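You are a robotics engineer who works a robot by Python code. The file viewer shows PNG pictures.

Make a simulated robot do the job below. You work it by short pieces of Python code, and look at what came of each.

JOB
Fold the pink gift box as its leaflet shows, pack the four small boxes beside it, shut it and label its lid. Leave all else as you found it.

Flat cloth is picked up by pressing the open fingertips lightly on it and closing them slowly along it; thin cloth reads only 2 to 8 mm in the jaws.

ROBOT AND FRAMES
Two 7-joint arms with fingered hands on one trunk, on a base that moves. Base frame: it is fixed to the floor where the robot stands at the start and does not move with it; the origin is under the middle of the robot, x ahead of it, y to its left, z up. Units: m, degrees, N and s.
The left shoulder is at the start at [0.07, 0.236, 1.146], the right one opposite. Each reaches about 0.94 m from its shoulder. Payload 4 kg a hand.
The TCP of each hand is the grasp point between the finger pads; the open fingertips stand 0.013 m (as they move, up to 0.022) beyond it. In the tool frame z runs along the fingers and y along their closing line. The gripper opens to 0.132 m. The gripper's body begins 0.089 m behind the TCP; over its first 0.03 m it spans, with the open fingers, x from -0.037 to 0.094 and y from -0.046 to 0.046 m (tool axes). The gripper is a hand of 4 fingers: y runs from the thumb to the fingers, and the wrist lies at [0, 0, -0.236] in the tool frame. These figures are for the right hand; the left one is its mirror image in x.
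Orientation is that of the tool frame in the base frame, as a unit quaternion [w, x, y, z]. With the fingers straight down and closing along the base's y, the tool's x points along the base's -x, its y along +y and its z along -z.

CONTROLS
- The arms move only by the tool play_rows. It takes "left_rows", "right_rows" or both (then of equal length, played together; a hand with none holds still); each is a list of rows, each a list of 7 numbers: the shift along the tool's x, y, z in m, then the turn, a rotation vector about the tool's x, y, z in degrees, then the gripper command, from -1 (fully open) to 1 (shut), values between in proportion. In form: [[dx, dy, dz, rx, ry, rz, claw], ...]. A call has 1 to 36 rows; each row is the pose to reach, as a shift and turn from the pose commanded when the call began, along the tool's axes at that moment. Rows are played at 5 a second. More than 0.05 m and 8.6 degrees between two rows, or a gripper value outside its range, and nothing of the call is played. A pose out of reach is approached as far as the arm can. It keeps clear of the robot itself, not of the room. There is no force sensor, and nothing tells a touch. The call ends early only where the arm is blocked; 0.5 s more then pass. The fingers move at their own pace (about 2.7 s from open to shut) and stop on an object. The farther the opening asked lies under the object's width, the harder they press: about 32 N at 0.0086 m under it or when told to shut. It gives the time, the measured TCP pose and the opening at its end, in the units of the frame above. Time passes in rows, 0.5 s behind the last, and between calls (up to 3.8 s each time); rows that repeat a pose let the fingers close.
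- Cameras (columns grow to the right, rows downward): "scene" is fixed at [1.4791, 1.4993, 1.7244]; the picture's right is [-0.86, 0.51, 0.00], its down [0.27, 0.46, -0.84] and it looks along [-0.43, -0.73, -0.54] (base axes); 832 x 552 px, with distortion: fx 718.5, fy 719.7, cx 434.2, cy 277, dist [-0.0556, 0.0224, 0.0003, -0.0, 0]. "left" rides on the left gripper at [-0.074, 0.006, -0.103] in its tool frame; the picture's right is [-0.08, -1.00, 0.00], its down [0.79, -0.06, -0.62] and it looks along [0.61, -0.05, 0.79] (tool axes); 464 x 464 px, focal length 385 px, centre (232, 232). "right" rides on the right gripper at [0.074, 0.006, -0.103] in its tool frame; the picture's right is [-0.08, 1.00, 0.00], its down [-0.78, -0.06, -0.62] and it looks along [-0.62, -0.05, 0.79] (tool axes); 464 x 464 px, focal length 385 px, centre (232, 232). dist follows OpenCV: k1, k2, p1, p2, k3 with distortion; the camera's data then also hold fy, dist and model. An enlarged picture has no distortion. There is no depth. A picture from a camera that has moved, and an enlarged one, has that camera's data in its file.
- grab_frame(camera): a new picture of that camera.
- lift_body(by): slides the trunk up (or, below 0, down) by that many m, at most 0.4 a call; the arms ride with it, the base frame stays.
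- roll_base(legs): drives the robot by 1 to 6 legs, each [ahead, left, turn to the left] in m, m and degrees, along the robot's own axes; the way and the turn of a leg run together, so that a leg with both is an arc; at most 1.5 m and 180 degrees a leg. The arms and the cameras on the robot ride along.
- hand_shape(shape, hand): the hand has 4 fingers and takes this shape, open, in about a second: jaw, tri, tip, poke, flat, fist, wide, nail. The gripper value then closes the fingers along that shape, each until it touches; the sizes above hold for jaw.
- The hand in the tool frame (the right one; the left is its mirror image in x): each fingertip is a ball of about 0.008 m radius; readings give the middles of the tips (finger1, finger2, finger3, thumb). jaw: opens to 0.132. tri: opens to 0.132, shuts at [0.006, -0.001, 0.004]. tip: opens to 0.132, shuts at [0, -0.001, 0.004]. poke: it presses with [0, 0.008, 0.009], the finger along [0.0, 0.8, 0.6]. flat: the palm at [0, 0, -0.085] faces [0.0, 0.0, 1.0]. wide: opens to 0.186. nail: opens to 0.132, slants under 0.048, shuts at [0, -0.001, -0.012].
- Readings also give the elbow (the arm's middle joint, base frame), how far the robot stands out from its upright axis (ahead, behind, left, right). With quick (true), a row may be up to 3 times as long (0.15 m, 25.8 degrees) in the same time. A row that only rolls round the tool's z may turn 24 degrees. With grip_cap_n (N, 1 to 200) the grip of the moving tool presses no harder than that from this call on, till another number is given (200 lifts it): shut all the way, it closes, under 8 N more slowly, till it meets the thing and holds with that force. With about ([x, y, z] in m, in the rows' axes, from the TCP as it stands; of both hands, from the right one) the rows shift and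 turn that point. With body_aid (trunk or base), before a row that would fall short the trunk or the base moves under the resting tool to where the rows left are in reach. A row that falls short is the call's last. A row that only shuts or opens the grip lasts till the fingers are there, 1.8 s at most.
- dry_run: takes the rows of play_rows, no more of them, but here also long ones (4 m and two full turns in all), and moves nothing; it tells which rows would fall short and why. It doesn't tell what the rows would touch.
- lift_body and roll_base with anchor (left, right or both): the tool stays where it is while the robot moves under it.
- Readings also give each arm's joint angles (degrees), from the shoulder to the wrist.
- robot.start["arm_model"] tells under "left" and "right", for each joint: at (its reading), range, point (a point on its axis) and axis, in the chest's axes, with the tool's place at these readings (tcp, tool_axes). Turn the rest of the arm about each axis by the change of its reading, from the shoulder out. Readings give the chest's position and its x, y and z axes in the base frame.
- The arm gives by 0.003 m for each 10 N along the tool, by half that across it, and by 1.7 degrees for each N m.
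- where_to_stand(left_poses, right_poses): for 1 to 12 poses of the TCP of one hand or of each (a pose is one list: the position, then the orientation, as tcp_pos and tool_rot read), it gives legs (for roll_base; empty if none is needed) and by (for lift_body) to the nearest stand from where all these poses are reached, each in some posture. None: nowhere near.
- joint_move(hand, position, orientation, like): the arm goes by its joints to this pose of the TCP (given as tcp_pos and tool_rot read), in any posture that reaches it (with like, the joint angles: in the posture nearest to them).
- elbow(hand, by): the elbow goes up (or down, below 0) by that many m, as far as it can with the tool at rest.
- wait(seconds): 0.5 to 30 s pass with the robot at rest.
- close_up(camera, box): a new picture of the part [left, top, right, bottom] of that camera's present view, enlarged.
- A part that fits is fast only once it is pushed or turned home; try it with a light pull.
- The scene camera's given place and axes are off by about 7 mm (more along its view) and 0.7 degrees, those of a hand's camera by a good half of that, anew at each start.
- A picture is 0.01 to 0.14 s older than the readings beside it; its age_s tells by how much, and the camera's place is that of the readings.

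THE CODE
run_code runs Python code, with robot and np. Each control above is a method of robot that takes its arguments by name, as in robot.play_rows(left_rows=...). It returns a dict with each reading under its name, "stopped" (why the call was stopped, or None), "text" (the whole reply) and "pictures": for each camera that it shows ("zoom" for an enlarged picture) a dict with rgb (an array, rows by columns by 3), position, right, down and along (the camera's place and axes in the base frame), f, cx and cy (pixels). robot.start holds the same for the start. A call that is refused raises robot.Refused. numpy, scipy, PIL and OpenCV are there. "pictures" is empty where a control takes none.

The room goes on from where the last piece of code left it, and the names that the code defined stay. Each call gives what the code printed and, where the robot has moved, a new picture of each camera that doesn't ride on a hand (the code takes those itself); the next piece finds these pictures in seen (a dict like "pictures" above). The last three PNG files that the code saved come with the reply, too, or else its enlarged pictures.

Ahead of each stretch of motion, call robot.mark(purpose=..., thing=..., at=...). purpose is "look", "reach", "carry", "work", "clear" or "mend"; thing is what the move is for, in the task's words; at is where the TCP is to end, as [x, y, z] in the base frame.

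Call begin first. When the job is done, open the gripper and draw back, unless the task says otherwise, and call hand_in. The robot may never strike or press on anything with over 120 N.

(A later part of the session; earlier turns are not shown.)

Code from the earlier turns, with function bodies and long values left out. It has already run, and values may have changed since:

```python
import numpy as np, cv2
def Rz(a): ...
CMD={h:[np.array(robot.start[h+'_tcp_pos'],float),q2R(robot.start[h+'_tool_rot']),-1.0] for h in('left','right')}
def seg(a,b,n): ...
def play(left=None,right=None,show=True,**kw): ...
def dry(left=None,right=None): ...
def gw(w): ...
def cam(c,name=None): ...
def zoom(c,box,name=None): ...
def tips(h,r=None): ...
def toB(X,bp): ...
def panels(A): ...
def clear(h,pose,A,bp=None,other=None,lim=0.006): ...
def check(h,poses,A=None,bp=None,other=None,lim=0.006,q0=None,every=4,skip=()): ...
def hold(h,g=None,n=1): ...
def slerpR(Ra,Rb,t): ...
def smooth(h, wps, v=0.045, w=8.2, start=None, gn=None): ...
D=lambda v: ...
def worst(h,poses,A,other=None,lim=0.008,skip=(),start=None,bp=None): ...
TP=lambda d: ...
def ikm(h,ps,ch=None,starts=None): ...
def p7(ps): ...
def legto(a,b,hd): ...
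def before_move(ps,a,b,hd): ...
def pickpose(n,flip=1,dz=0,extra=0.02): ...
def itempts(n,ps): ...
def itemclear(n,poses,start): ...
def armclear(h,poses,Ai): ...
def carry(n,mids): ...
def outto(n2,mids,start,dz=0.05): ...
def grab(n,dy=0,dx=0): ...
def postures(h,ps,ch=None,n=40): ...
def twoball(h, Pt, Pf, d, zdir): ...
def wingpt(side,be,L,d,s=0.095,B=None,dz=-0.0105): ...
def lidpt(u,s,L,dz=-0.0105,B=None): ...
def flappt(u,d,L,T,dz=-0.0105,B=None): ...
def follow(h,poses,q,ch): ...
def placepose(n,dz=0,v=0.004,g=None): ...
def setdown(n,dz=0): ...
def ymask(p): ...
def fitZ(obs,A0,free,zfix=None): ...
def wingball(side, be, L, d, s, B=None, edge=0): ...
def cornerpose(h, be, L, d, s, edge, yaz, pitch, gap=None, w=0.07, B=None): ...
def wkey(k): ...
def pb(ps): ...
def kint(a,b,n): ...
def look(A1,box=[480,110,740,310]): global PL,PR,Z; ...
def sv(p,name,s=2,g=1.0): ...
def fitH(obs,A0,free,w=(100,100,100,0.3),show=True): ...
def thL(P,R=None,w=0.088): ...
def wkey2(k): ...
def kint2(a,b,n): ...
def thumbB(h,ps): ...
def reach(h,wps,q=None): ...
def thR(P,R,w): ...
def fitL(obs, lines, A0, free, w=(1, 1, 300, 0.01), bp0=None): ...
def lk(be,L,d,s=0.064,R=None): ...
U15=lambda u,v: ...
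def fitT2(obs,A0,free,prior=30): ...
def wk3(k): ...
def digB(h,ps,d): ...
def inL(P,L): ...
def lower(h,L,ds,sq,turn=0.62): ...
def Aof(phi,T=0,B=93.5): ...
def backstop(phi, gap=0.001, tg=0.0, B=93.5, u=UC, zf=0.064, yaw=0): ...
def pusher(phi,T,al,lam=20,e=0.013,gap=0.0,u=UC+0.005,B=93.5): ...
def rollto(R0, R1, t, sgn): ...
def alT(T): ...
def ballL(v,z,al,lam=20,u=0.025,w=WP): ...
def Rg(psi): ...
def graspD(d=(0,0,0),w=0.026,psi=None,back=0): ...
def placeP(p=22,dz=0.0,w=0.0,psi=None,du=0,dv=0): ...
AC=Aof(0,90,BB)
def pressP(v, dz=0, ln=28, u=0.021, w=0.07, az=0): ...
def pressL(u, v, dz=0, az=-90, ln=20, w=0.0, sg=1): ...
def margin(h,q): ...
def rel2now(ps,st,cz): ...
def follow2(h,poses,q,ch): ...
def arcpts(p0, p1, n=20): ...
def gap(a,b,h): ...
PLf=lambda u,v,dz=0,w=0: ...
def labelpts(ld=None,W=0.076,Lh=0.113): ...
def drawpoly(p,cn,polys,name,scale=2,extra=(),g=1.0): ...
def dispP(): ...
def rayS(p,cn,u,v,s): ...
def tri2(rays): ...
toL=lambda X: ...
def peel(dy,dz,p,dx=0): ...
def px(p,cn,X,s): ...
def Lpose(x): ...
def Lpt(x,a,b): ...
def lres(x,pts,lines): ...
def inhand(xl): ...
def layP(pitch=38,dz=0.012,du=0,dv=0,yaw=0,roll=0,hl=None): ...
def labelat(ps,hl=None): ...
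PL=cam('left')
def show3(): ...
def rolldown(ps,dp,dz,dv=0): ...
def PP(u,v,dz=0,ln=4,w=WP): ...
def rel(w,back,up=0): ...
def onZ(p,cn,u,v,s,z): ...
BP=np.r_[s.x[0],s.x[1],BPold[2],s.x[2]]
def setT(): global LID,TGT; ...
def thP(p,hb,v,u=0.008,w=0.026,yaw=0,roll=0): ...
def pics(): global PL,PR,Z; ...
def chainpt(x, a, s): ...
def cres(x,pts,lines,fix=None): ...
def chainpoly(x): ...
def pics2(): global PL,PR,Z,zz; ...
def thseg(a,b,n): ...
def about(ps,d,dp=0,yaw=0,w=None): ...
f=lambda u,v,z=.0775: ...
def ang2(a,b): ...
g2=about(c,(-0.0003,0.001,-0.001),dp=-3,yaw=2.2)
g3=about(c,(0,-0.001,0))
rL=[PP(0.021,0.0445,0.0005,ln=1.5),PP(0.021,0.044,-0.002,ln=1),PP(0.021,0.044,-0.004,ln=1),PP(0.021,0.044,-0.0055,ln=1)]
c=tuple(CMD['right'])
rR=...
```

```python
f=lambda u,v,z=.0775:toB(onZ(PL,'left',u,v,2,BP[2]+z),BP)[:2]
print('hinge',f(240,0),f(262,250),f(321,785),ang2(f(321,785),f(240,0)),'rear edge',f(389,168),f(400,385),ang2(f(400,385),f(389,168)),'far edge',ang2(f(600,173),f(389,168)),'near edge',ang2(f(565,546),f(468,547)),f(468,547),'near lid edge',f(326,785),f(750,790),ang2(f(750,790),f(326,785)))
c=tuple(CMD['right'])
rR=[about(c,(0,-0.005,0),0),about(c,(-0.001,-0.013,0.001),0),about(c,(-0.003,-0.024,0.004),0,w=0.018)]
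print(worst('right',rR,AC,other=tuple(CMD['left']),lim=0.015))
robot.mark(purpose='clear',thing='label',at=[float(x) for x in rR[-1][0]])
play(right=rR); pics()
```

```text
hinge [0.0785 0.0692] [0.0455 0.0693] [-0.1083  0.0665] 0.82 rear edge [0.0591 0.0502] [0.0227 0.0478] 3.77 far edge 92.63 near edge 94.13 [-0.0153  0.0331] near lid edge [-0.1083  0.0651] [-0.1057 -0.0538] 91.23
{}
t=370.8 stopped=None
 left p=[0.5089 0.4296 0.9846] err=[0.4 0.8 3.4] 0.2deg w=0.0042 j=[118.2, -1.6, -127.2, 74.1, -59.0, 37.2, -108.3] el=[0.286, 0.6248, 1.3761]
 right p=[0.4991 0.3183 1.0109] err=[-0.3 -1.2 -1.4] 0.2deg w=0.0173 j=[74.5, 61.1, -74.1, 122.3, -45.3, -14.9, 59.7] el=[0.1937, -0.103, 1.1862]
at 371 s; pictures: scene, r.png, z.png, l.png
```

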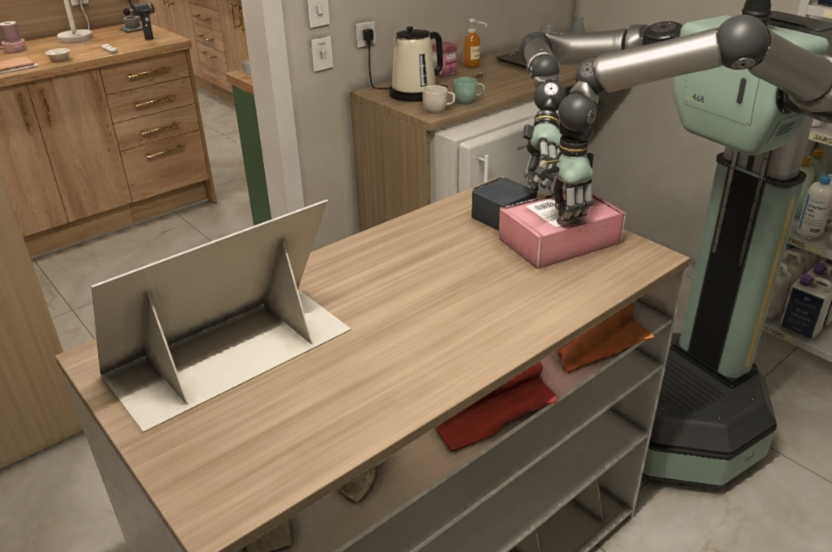

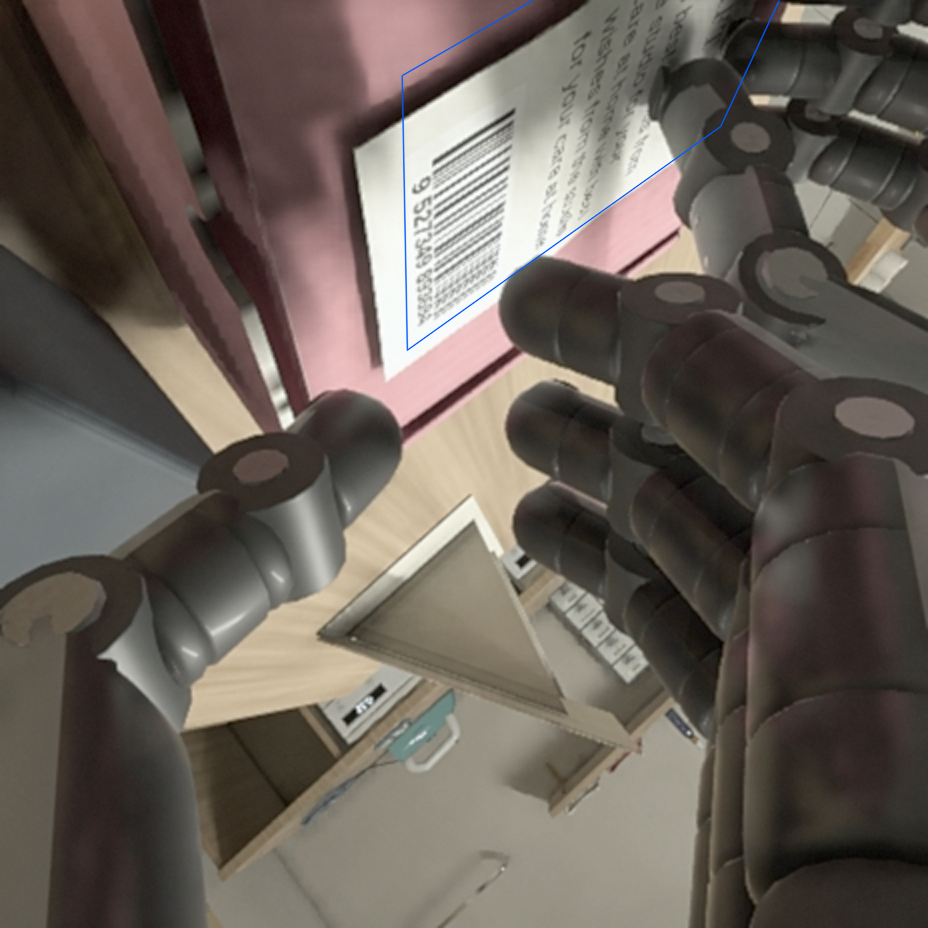

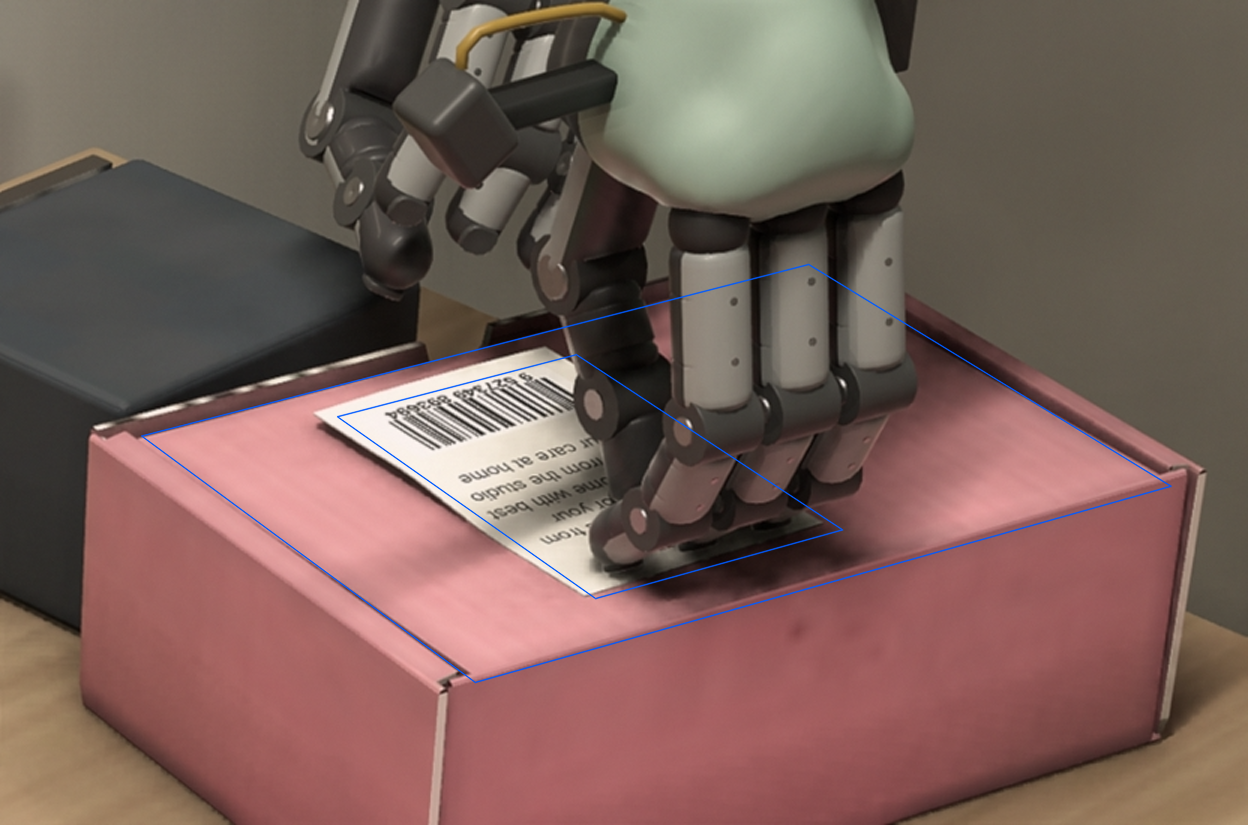

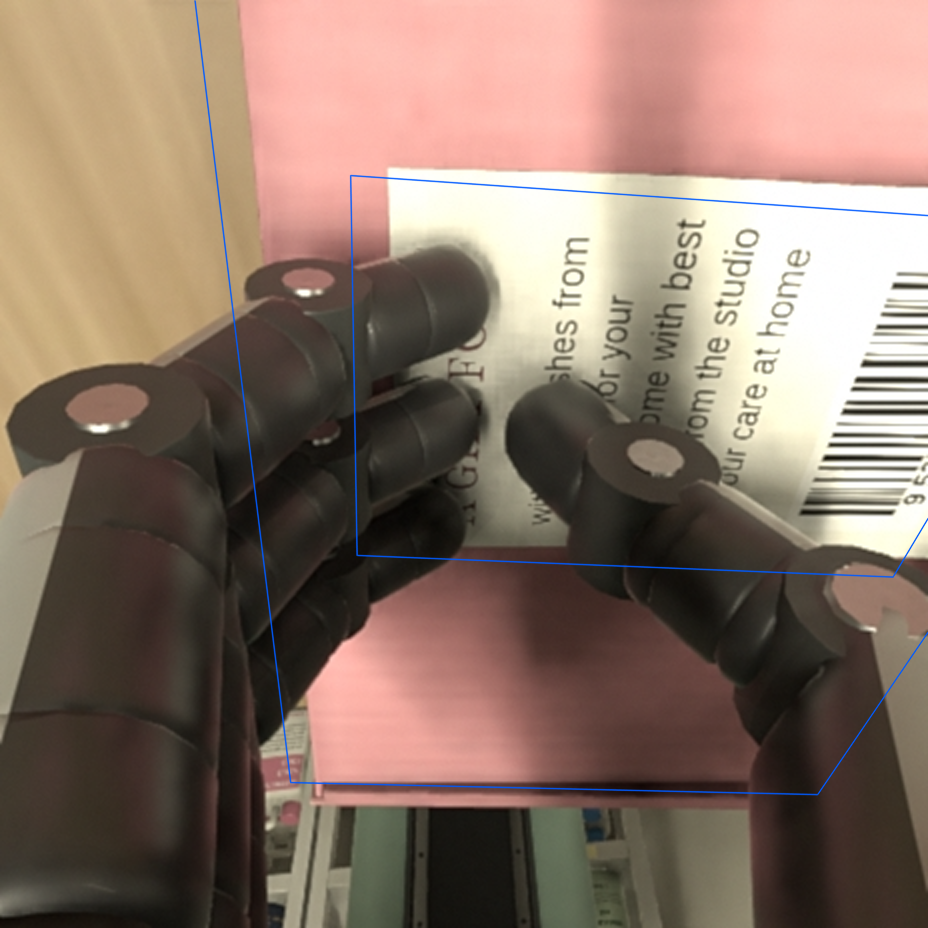

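```python
c=tuple(CMD['right']); restR=(np.array([0.43,0.15,1.11]),about(c,(0,0,0),-12)[1],gw(0.125))
rR=smooth('right',[(c[0]+[-0.008,-0.03,0.025],None,gw(0.03)),(c[0]+[-0.035,-0.10,0.07],slerpR(c[1],restR[1],0.6),gw(0.075)),restR],v=0.024)
def dzw(v): return -0.0050-0.0018*(0.044-v)/0.09
def uw(v): return 0.0215+0.04*(0.044-v)
W_=lambda v,d=0:PP(uw(v),v,dzw(v)+d,ln=1)
rL=hold('left',n=len(rR)-3)+[W_(0.040),W_(0.035),W_(0.029)]
print(len(rR)); r=dry(left=rL,right=rR); print(worst('right',rR,AC,other=rL[-1],lim=0.015)); check('right',rR,AC)
assert 'every row is in reach' in r['text']
```

```text
9
every row is in reach
left fingertips at the last pose, as now bent (base frame): [[0.533, 0.424, 0.975], [0.51, 0.425, 0.975], [0.487, 0.426, 0.975], [0.509, 0.403, 0.977]]
right fingertips at the last pose, as now bent (base frame): [[0.411, 0.172, 1.111], [0.431, 0.165, 1.119], [0.45, 0.156, 1.128], [0.433, 0.141, 1.093]]
{}
r 0 [ 76  64 -73 123 -47 -12  60]  []
r 4 [ 76  80 -69 127 -42   3  60]  []
r 8 [ 75  97 -69 127 -34  20  57]  []
at 371 s; pictures: scene
```

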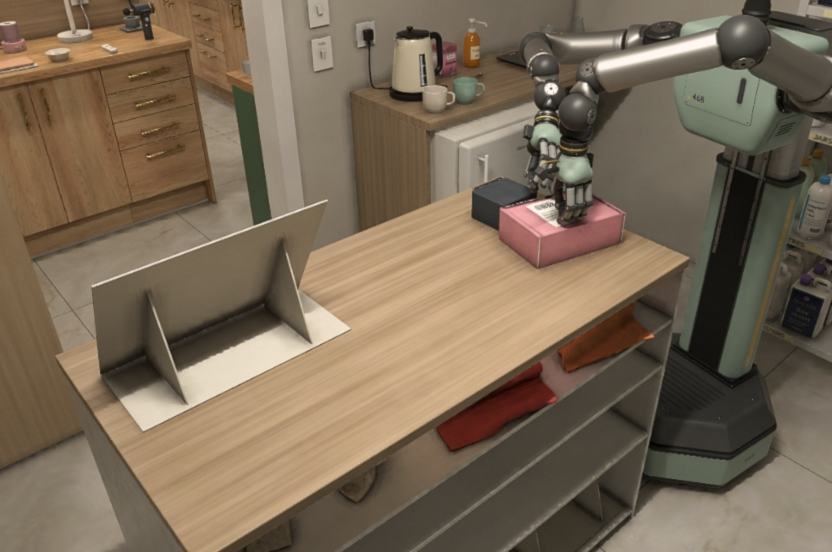

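```python
robot.mark(purpose='work',thing='label',at=[float(x) for x in rL[-1][0]])
play(left=rL,right=rR); pics(); print([np.round(toB(t,BP),4) for t in tips('left')])
```

```text
t=373.8 stopped=None
 left p=[0.5111 0.4131 0.9838] err=[ 2.3 -0.6  2.4] 0.2deg w=0.0043 j=[117.4, -3.8, -127.4, 71.5, -59.2, 38.0, -108.2] el=[0.2853, 0.6109, 1.3711]
 right p=[0.4304 0.1488 1.109 ] err=[ 0.4 -1.2 -1. ] 0.3deg w=0.1112 j=[74.1, 97.7, -68.5, 127.5, -32.8, 20.1, 57.1] el=[-0.0086, -0.1701, 1.2491]
[array([0.0474, 0.0273, 0.0828]), array([0.0237, 0.0283, 0.0841]), array([0.0021, 0.0281, 0.0836]), array([0.0238, 0.007 , 0.0857])]
at 374 s; pictures: scene, r.png, z.png, l.png
```

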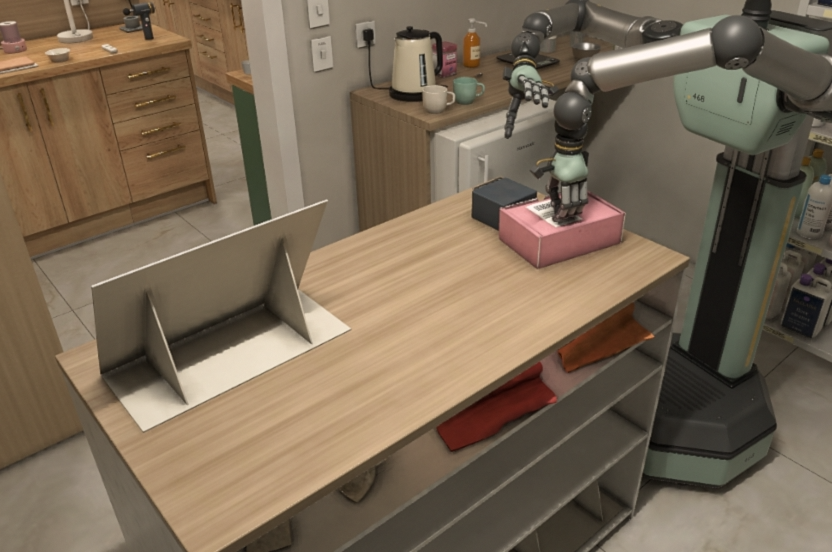

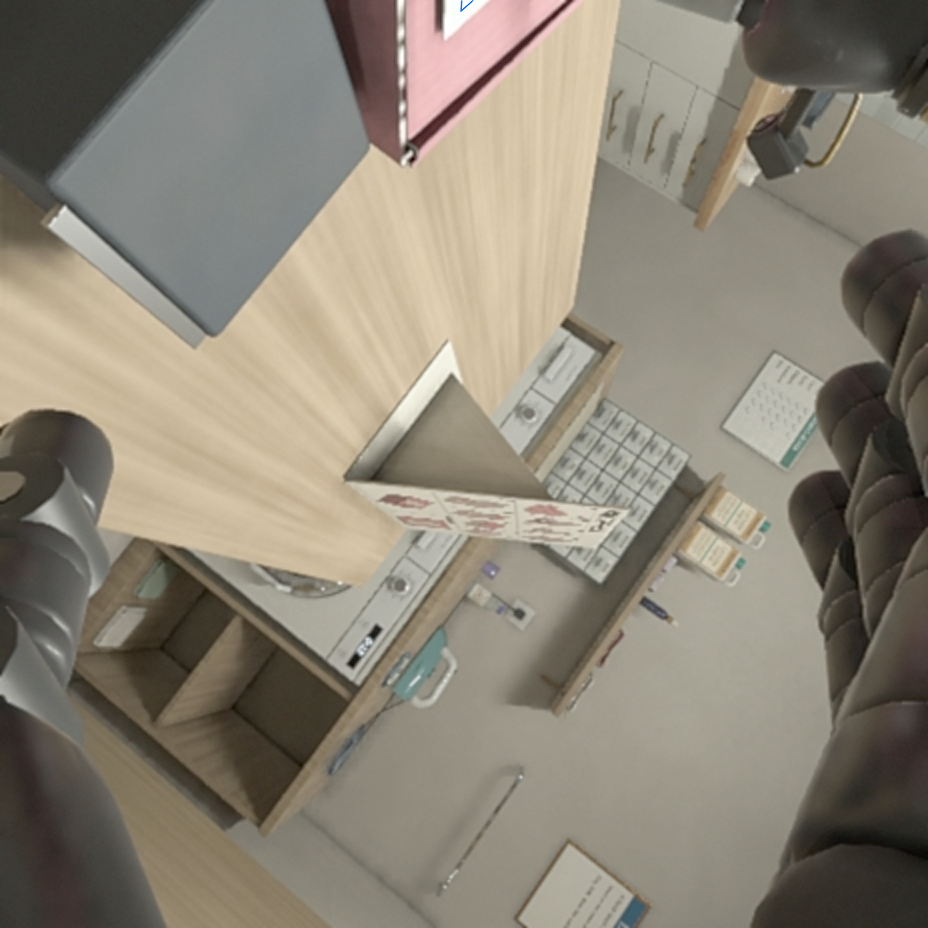

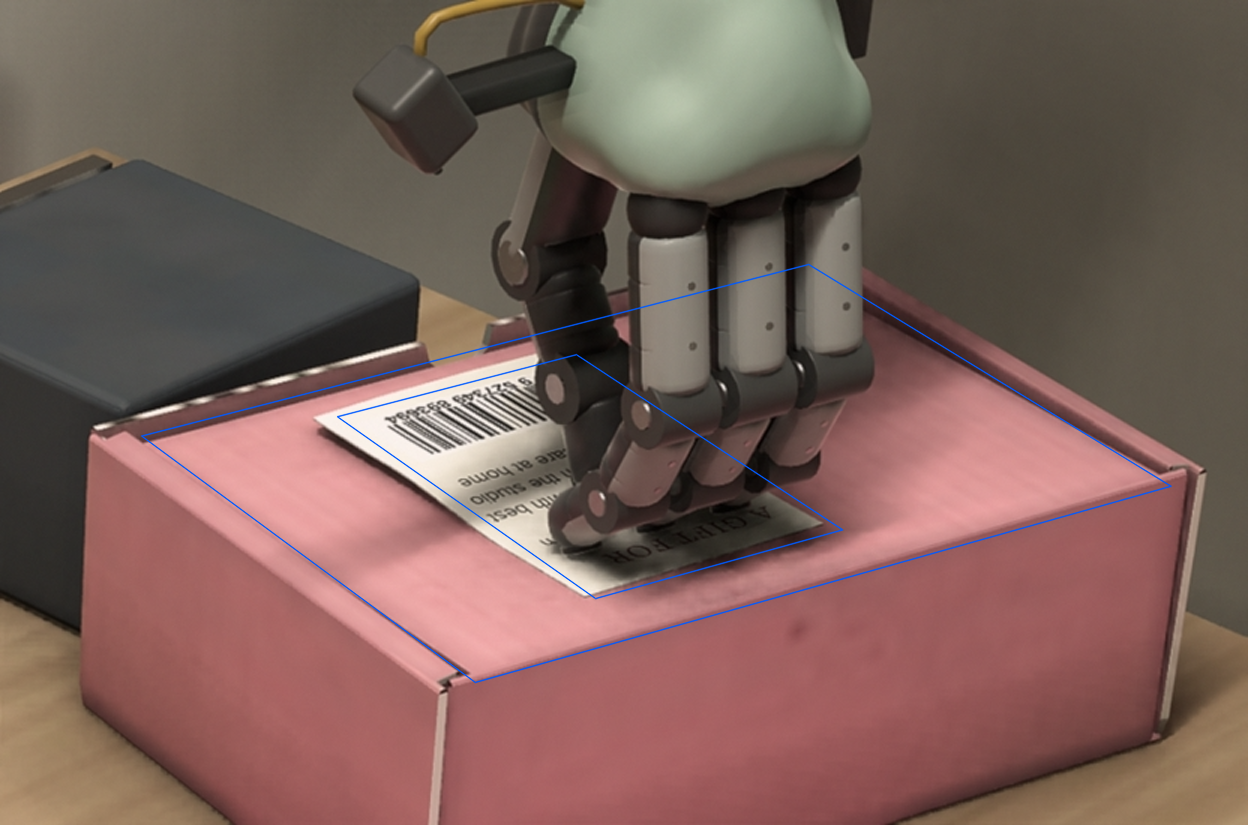

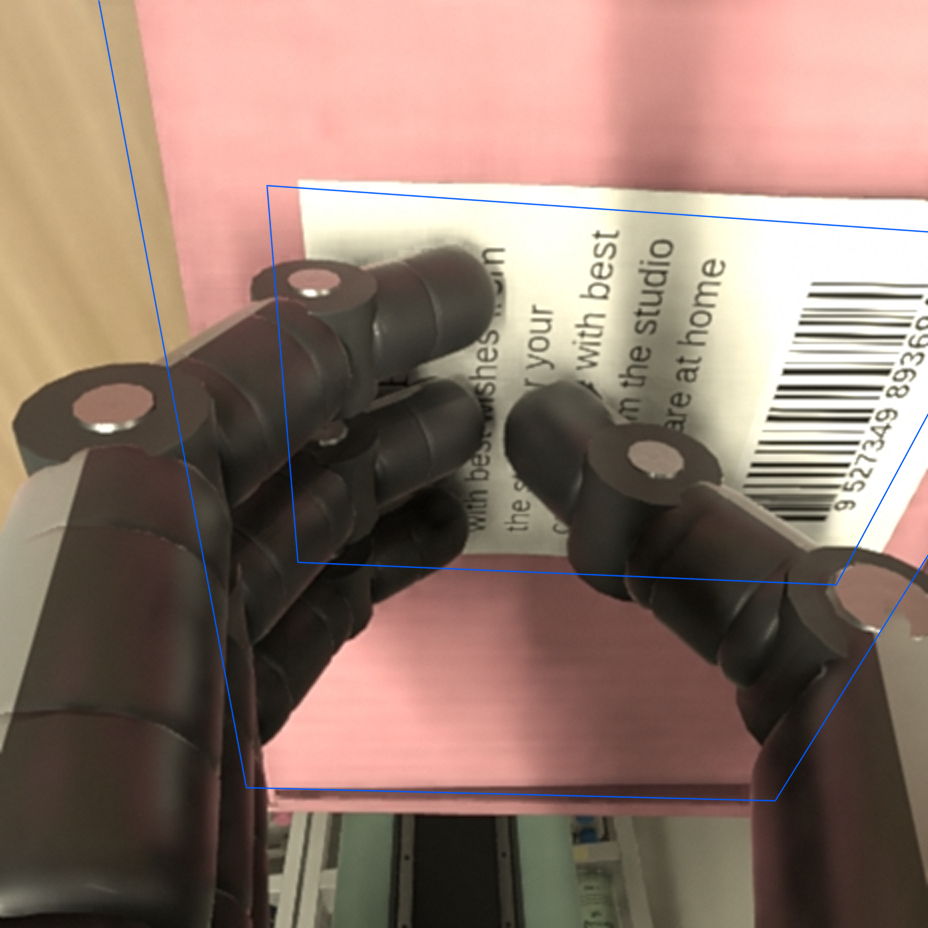

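```python
P=panels(AC)
for k in P:
    if k[0] in 'TW': print(k,np.round(P[k],4).tolist())
z1=zoom('scene',[495,185,575,238]); drawpoly(z1,'scene',[],'z.png',1.5,g=0.7)
zz=zoom('right',[140,0,300,160]); sv(zz,'r.png',2,0.8)
```

```text
T [[-0.103, -0.0742, 0.0775], [0.103, -0.0742, 0.0775], [0.102, -0.0742, 0.0235], [0.09, -0.0742, 0.0095], [-0.09, -0.0742, 0.0095], [-0.102, -0.0742, 0.0235]]
Wm [[-0.1075, 0.0738, 0.0775], [-0.108, 0.0618, 0.049], [-0.1084, 0.0368, 0.025], [-0.1087, 0.0098, 0.009], [-0.1087, -0.0422, 0.009], [-0.1075, -0.0672, 0.0775]]
Wp [[0.1075, 0.0738, 0.0775], [0.108, 0.0618, 0.049], [0.1084, 0.0368, 0.025], [0.1087, 0.0098, 0.009], [0.1087, -0.0422, 0.009], [0.1075, -0.0672, 0.0775]]
at 374 s; pictures: z.png, r.png
```

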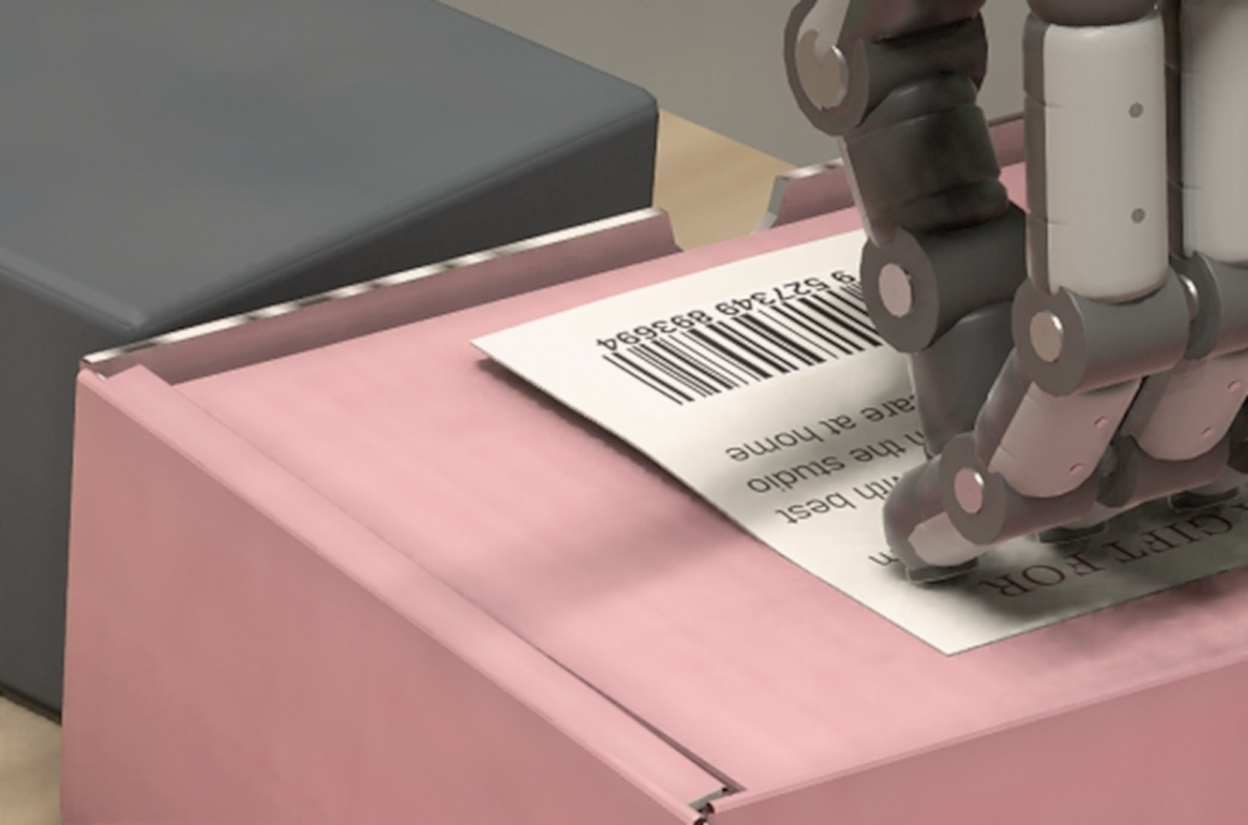

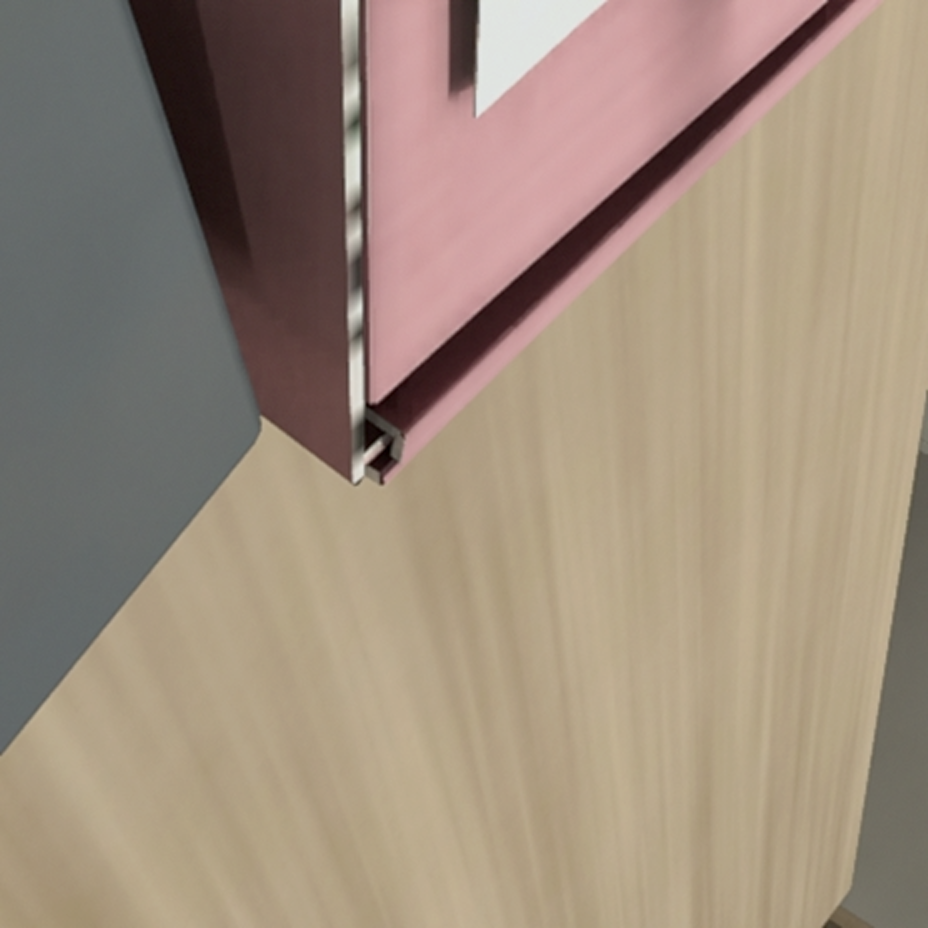

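```python
vs=np.linspace(0.029,-0.046,12)[1:]
rL=[PP(uw(v),v,np.interp(-v,[-0.029,0.005,0.045],[-0.0056,-0.0073,-0.0092]),ln=np.interp(-v,[-0.029,0.0,0.046],[1,3,12])) for v in vs]
r=dry(left=rL); print(worst('left',rL,AC,other=tuple(CMD['right']),lim=0.012,skip=('/L',))); check('left',rL,{})
```

```text
every row is in reach
left fingertips at the last pose, as now bent (base frame): [[0.532, 0.348, 0.972], [0.509, 0.349, 0.972], [0.486, 0.351, 0.971], [0.508, 0.329, 0.978]]
{'thtip/T': (1.0, 10.0), 'thtip/F': (9.0, 10.0)}
l 0 [ 116   -4 -127   71  -59   38 -108]  []
l 4 [ 115   -6 -126   68  -58   38 -107]  []
l 8 [ 113   -5 -123   68  -55   37 -105]  []
l 10 [ 112   -4 -121   68  -53   37 -105]  []
at 374 s; pictures: scene
```

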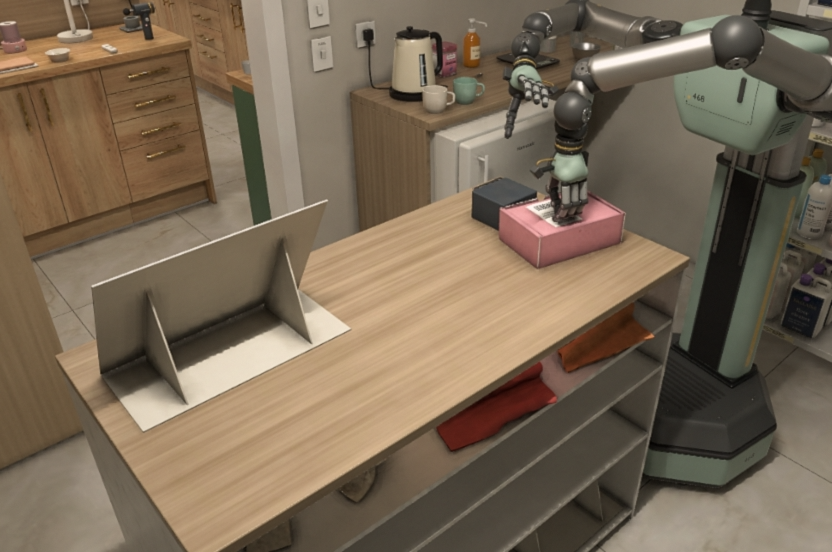

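```python
robot.mark(purpose='work',thing='label',at=[float(x) for x in rL[-1][0]])
play(left=rL); pics(); print([np.round(toB(t,BP),4) for t in tips('left')])
z1=zoom('scene',[495,185,595,251]); drawpoly(z1,'scene',[],'z1.png',1.5,g=0.7)
```

```text
t=376.7 stopped=None
 left p=[0.5099 0.343  0.9833] err=[1.8 3.2 4. ] 0.7deg w=0.0036 j=[113.2, -4.2, -121.1, 68.3, -53.9, 36.8, -104.3] el=[0.2965, 0.6093, 1.3517]
 right p=[0.43   0.1489 1.1087] err=[-0.  -1.1 -1.3] 0.3deg w=0.1251 j=[74.1, 97.9, -68.5, 127.6, -32.8, 20.1, 57.1] el=[-0.0086, -0.1701, 1.2491]
[array([ 0.0502, -0.0429,  0.0815]), array([ 0.0266, -0.043 ,  0.0819]), array([ 0.0043, -0.0444,  0.0811]), array([ 0.0266, -0.0639,  0.0872])]
at 377 s; pictures: scene, z.png, l.png, z1.png
```

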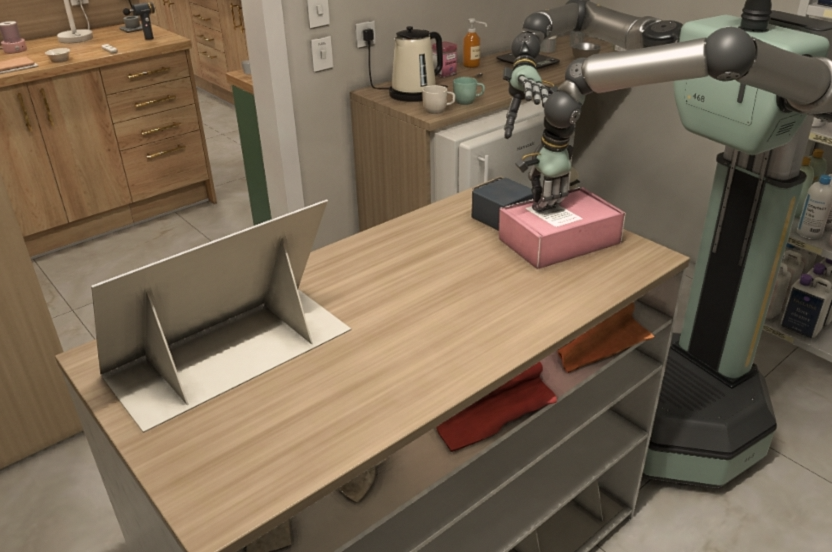

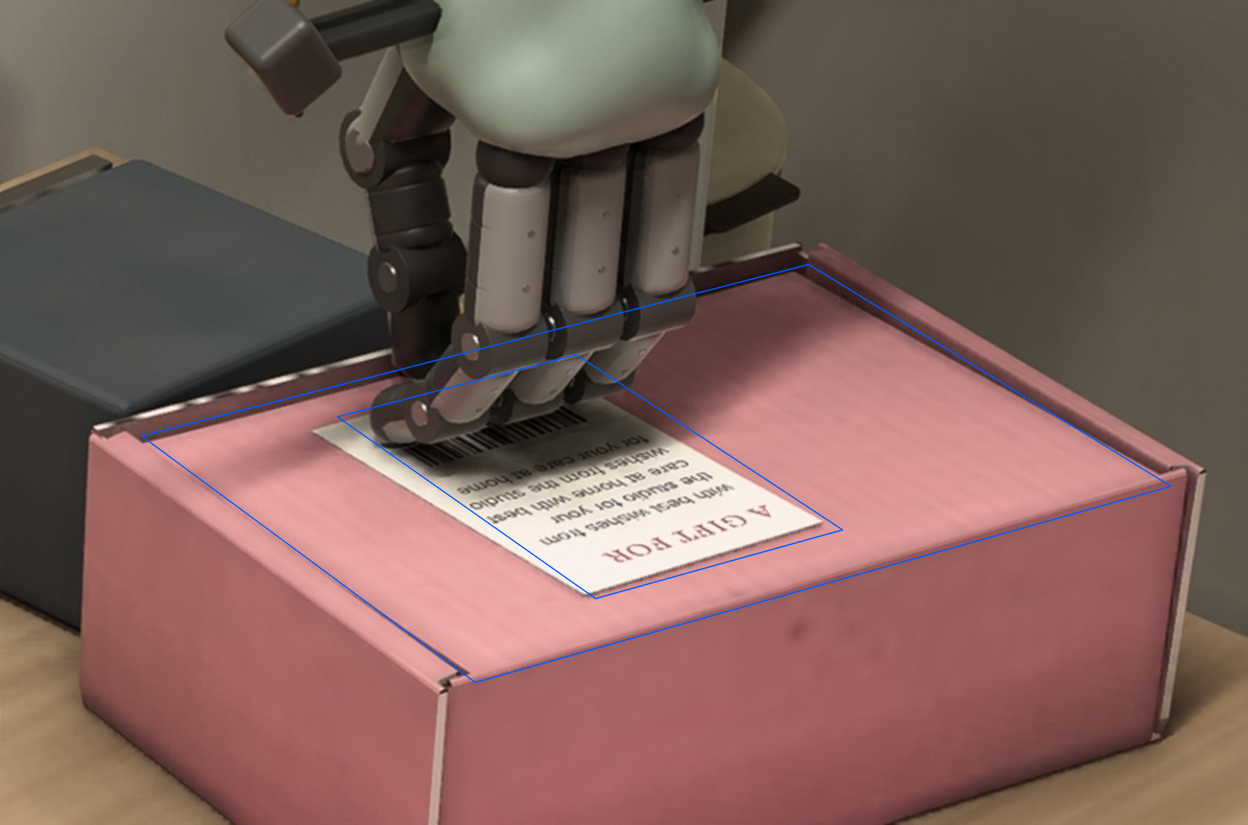

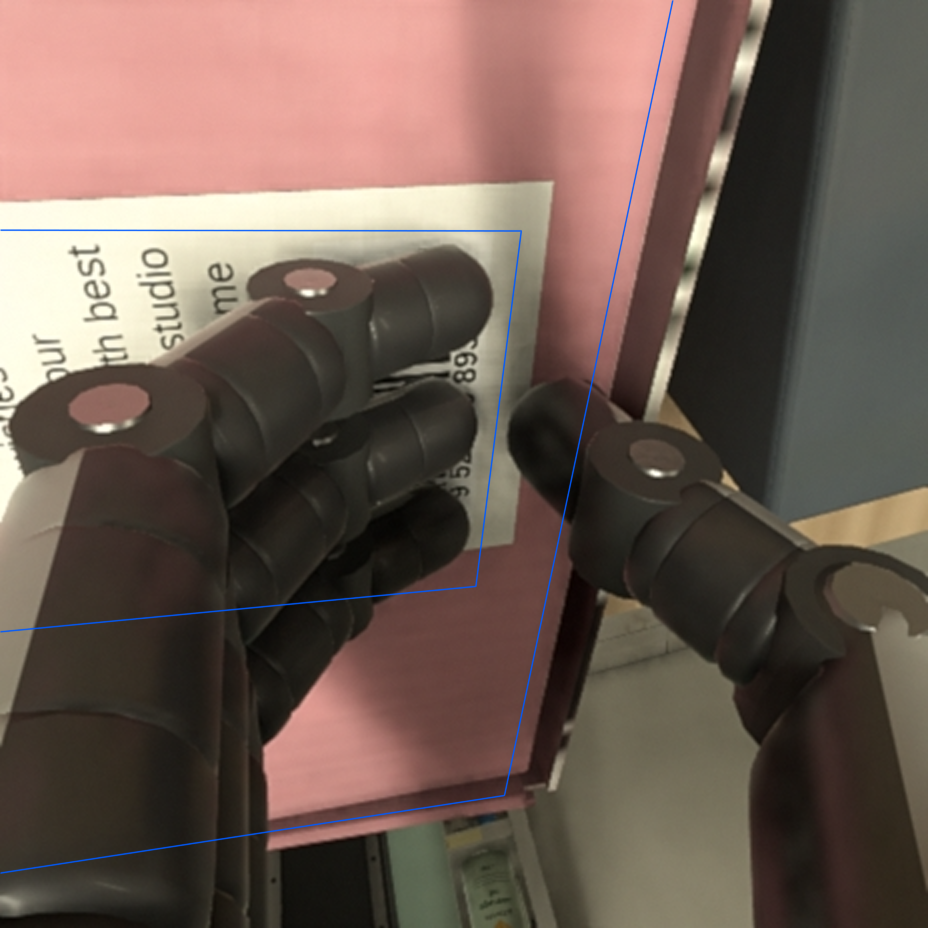

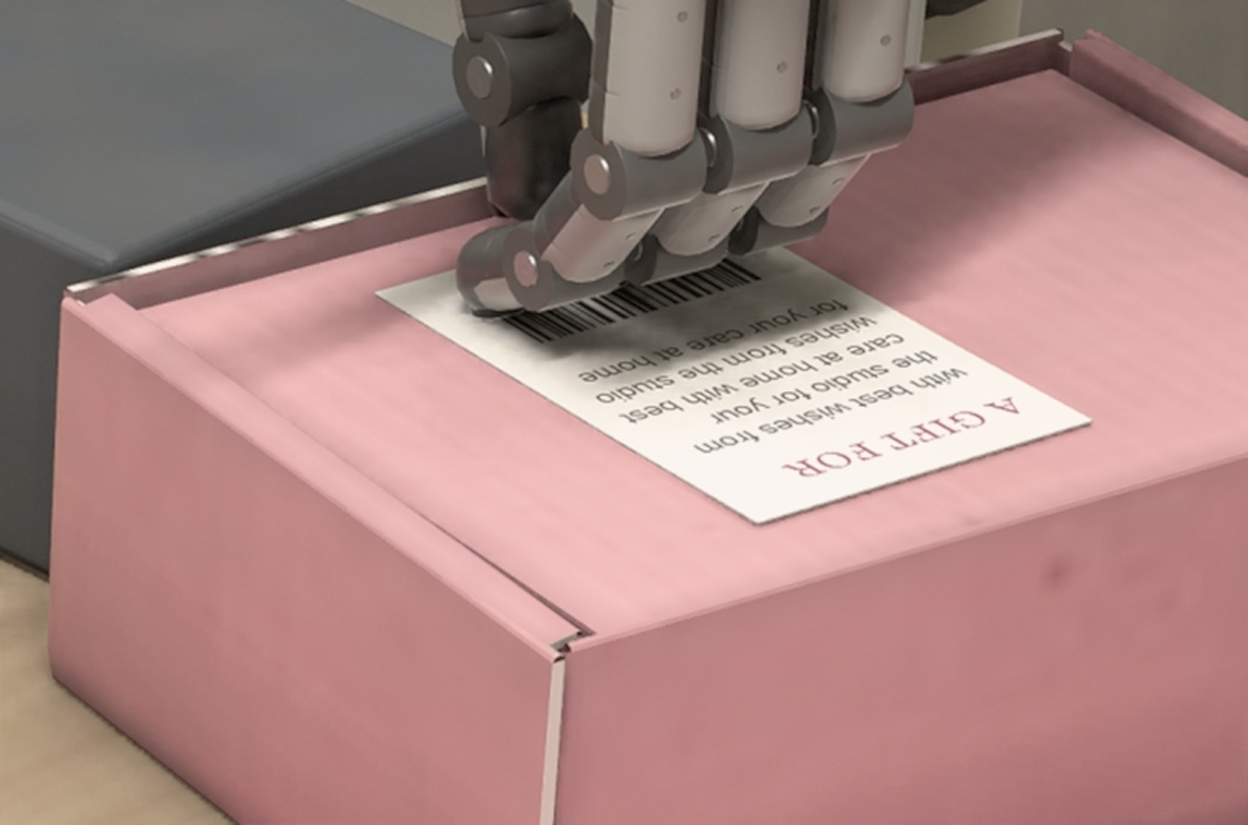

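```python
rL=[PP(uw(-0.046),-0.045,-0.002,ln=12),PP(0.028,-0.040,0.012,ln=11),PP(0.036,-0.028,0.034,ln=10,w=0.02),PP(0.046,-0.012,0.055,ln=10,w=0.04)]
r=dry(left=rL); assert 'every row is in reach' in r['text']
robot.mark(purpose='clear',thing='label',at=[float(x) for x in rL[-1][0]])
play(left=rL); PL=cam('left'); sv(PL,'l.png',2,1.2)
z1=zoom('scene',[495,185,595,251]); drawpoly(z1,'scene',[],'z1.png',1.5,g=0.8)
zz=zoom('right',[180,0,280,100]); sv(zz,'r.png',2,1.0)
```

```text
every row is in reach
left fingertips at the last pose, as now bent (base frame): [[0.554, 0.364, 1.039], [0.531, 0.365, 1.039], [0.508, 0.366, 1.039], [0.53, 0.344, 1.044]]
t=378.2 stopped=None
 left p=[0.5312 0.3557 1.0459] err=[ 1.5  0.9 -0.4] 0.4deg w=0.0359 j=[119.0, -7.4, -124.7, 60.4, -57.5, 47.8, -109.2] el=[0.2814, 0.5906, 1.3807]
 right p=[0.4303 0.1488 1.1086] err=[ 0.3 -1.2 -1.4] 0.3deg w=0.1251 j=[74.1, 97.9, -68.5, 127.7, -32.8, 20.1, 57.2] el=[-0.0121, -0.1699, 1.2478]
at 378 s; pictures: scene, l.png, z1.png, r.png
```

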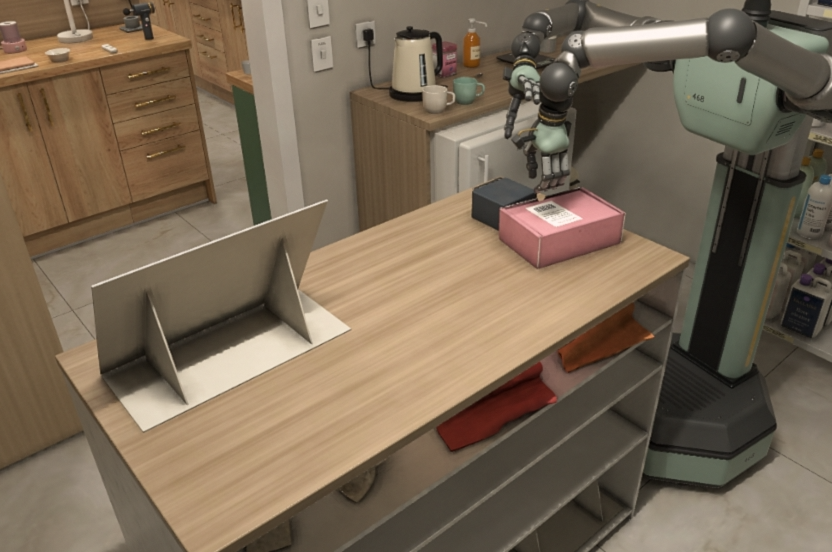

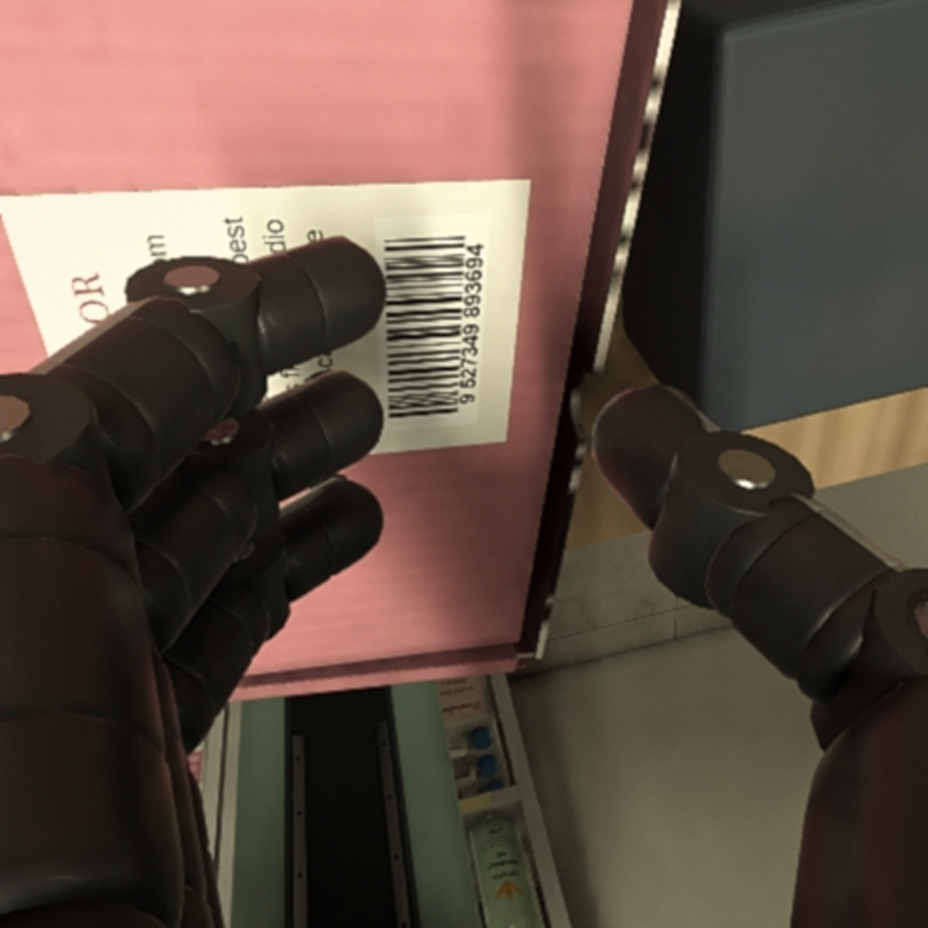

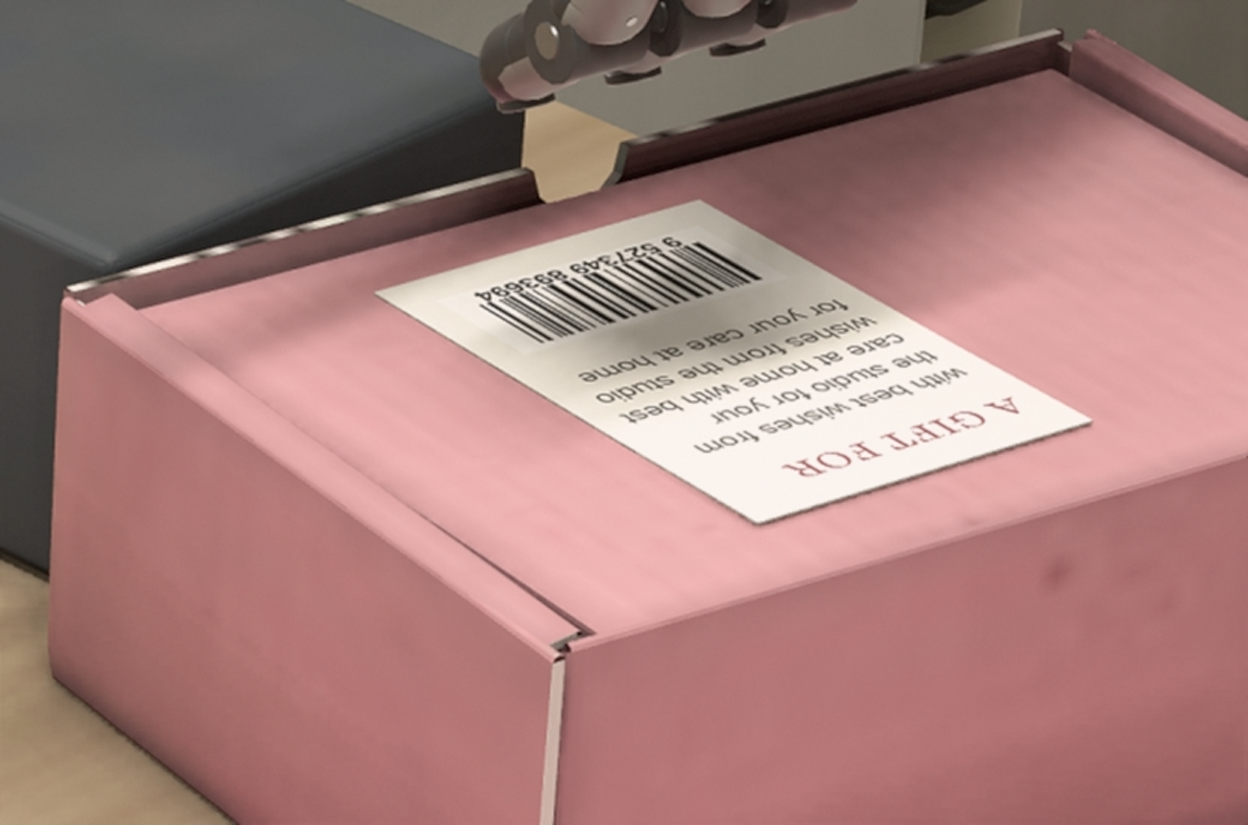

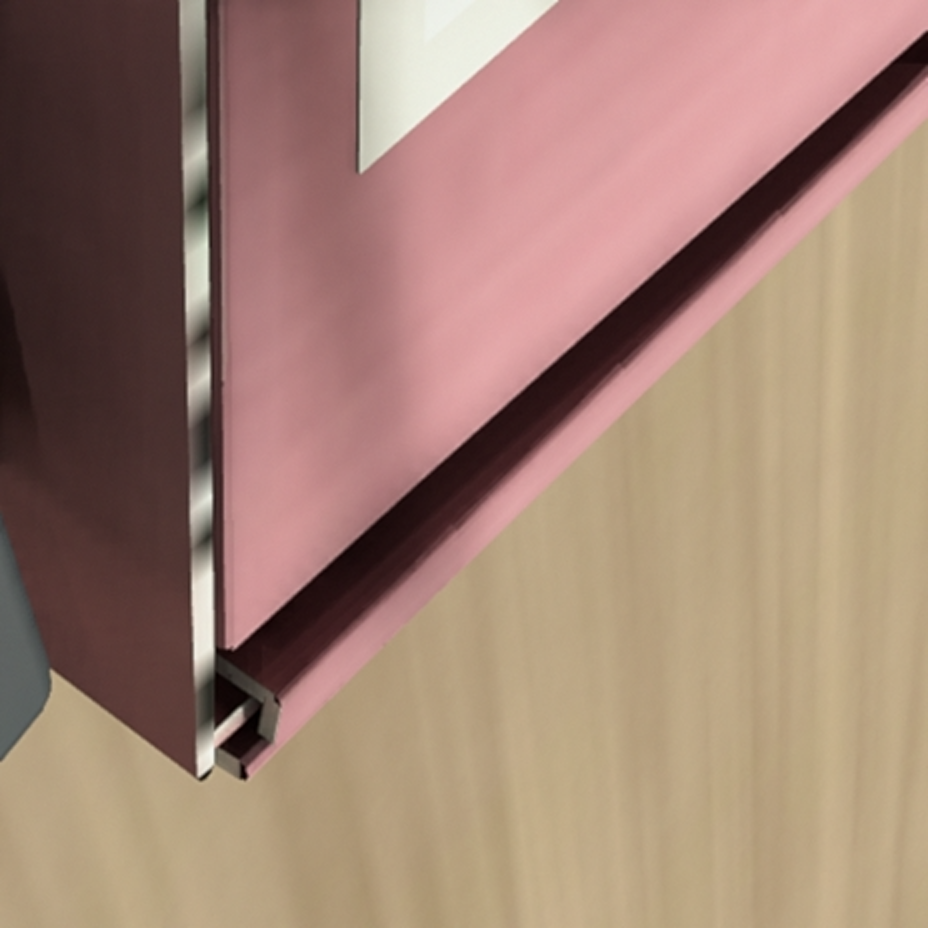

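```python
z2=zoom('scene',[492,180,632,273]); drawpoly(z2,'scene',[],'z.png',1.5,g=0.85)
z3=zoom('scene',[540,205,590,238]); sv(z3,'z1.png',1.5,1.0)
def onlid(p,cn,u,v,s,sl=np.radians(2.2)):
    o,d=rayS(p,cn,u,v,s); o=toB(o,BP); d=Rz(-BP[3])@d; n=np.array([0,-np.sin(sl),np.cos(sl)]); t=((np.array([0,0.072,0.0772])-o)@n)/(d@n); return o+d*t
Lc=np.array([onlid(z1,'scene',*uv,1.5) for uv in[(757,522),(1092,422),(701,200),(375,292)]]); print(np.round(Lc,4),Lc.mean(0))
for n,uv in [('lid far back',(594,635)),('hinge pt',(1248,457)),('lid near front',(1052,70)),('lid front pt',(150,308))]: print(n,np.round(onlid(z1,'scene',*uv,1.5),4))
print('label yaw',ang2(Lc[1][:2],Lc[0][:2]),ang2(Lc[3][:2],Lc[0][:2])-90,ang2(Lc[2][:2],Lc[1][:2])-90)
```

```text
[[ 0.0564  0.0488  0.0763]
 [-0.019   0.0465  0.0762]
 [-0.0155 -0.0676  0.0718]
 [ 0.0603 -0.0649  0.0719]] [ 0.0205 -0.0093  0.0741]
lid far back [0.1062 0.0701 0.0771]
hinge pt [-0.0338  0.072   0.0772]
lid near front [-0.1096 -0.0824  0.0713]
lid front pt [ 0.0999 -0.0803  0.0713]
label yaw 1.74 2.0 1.730000000000004
at 378 s; pictures: z.png, z1.png
```

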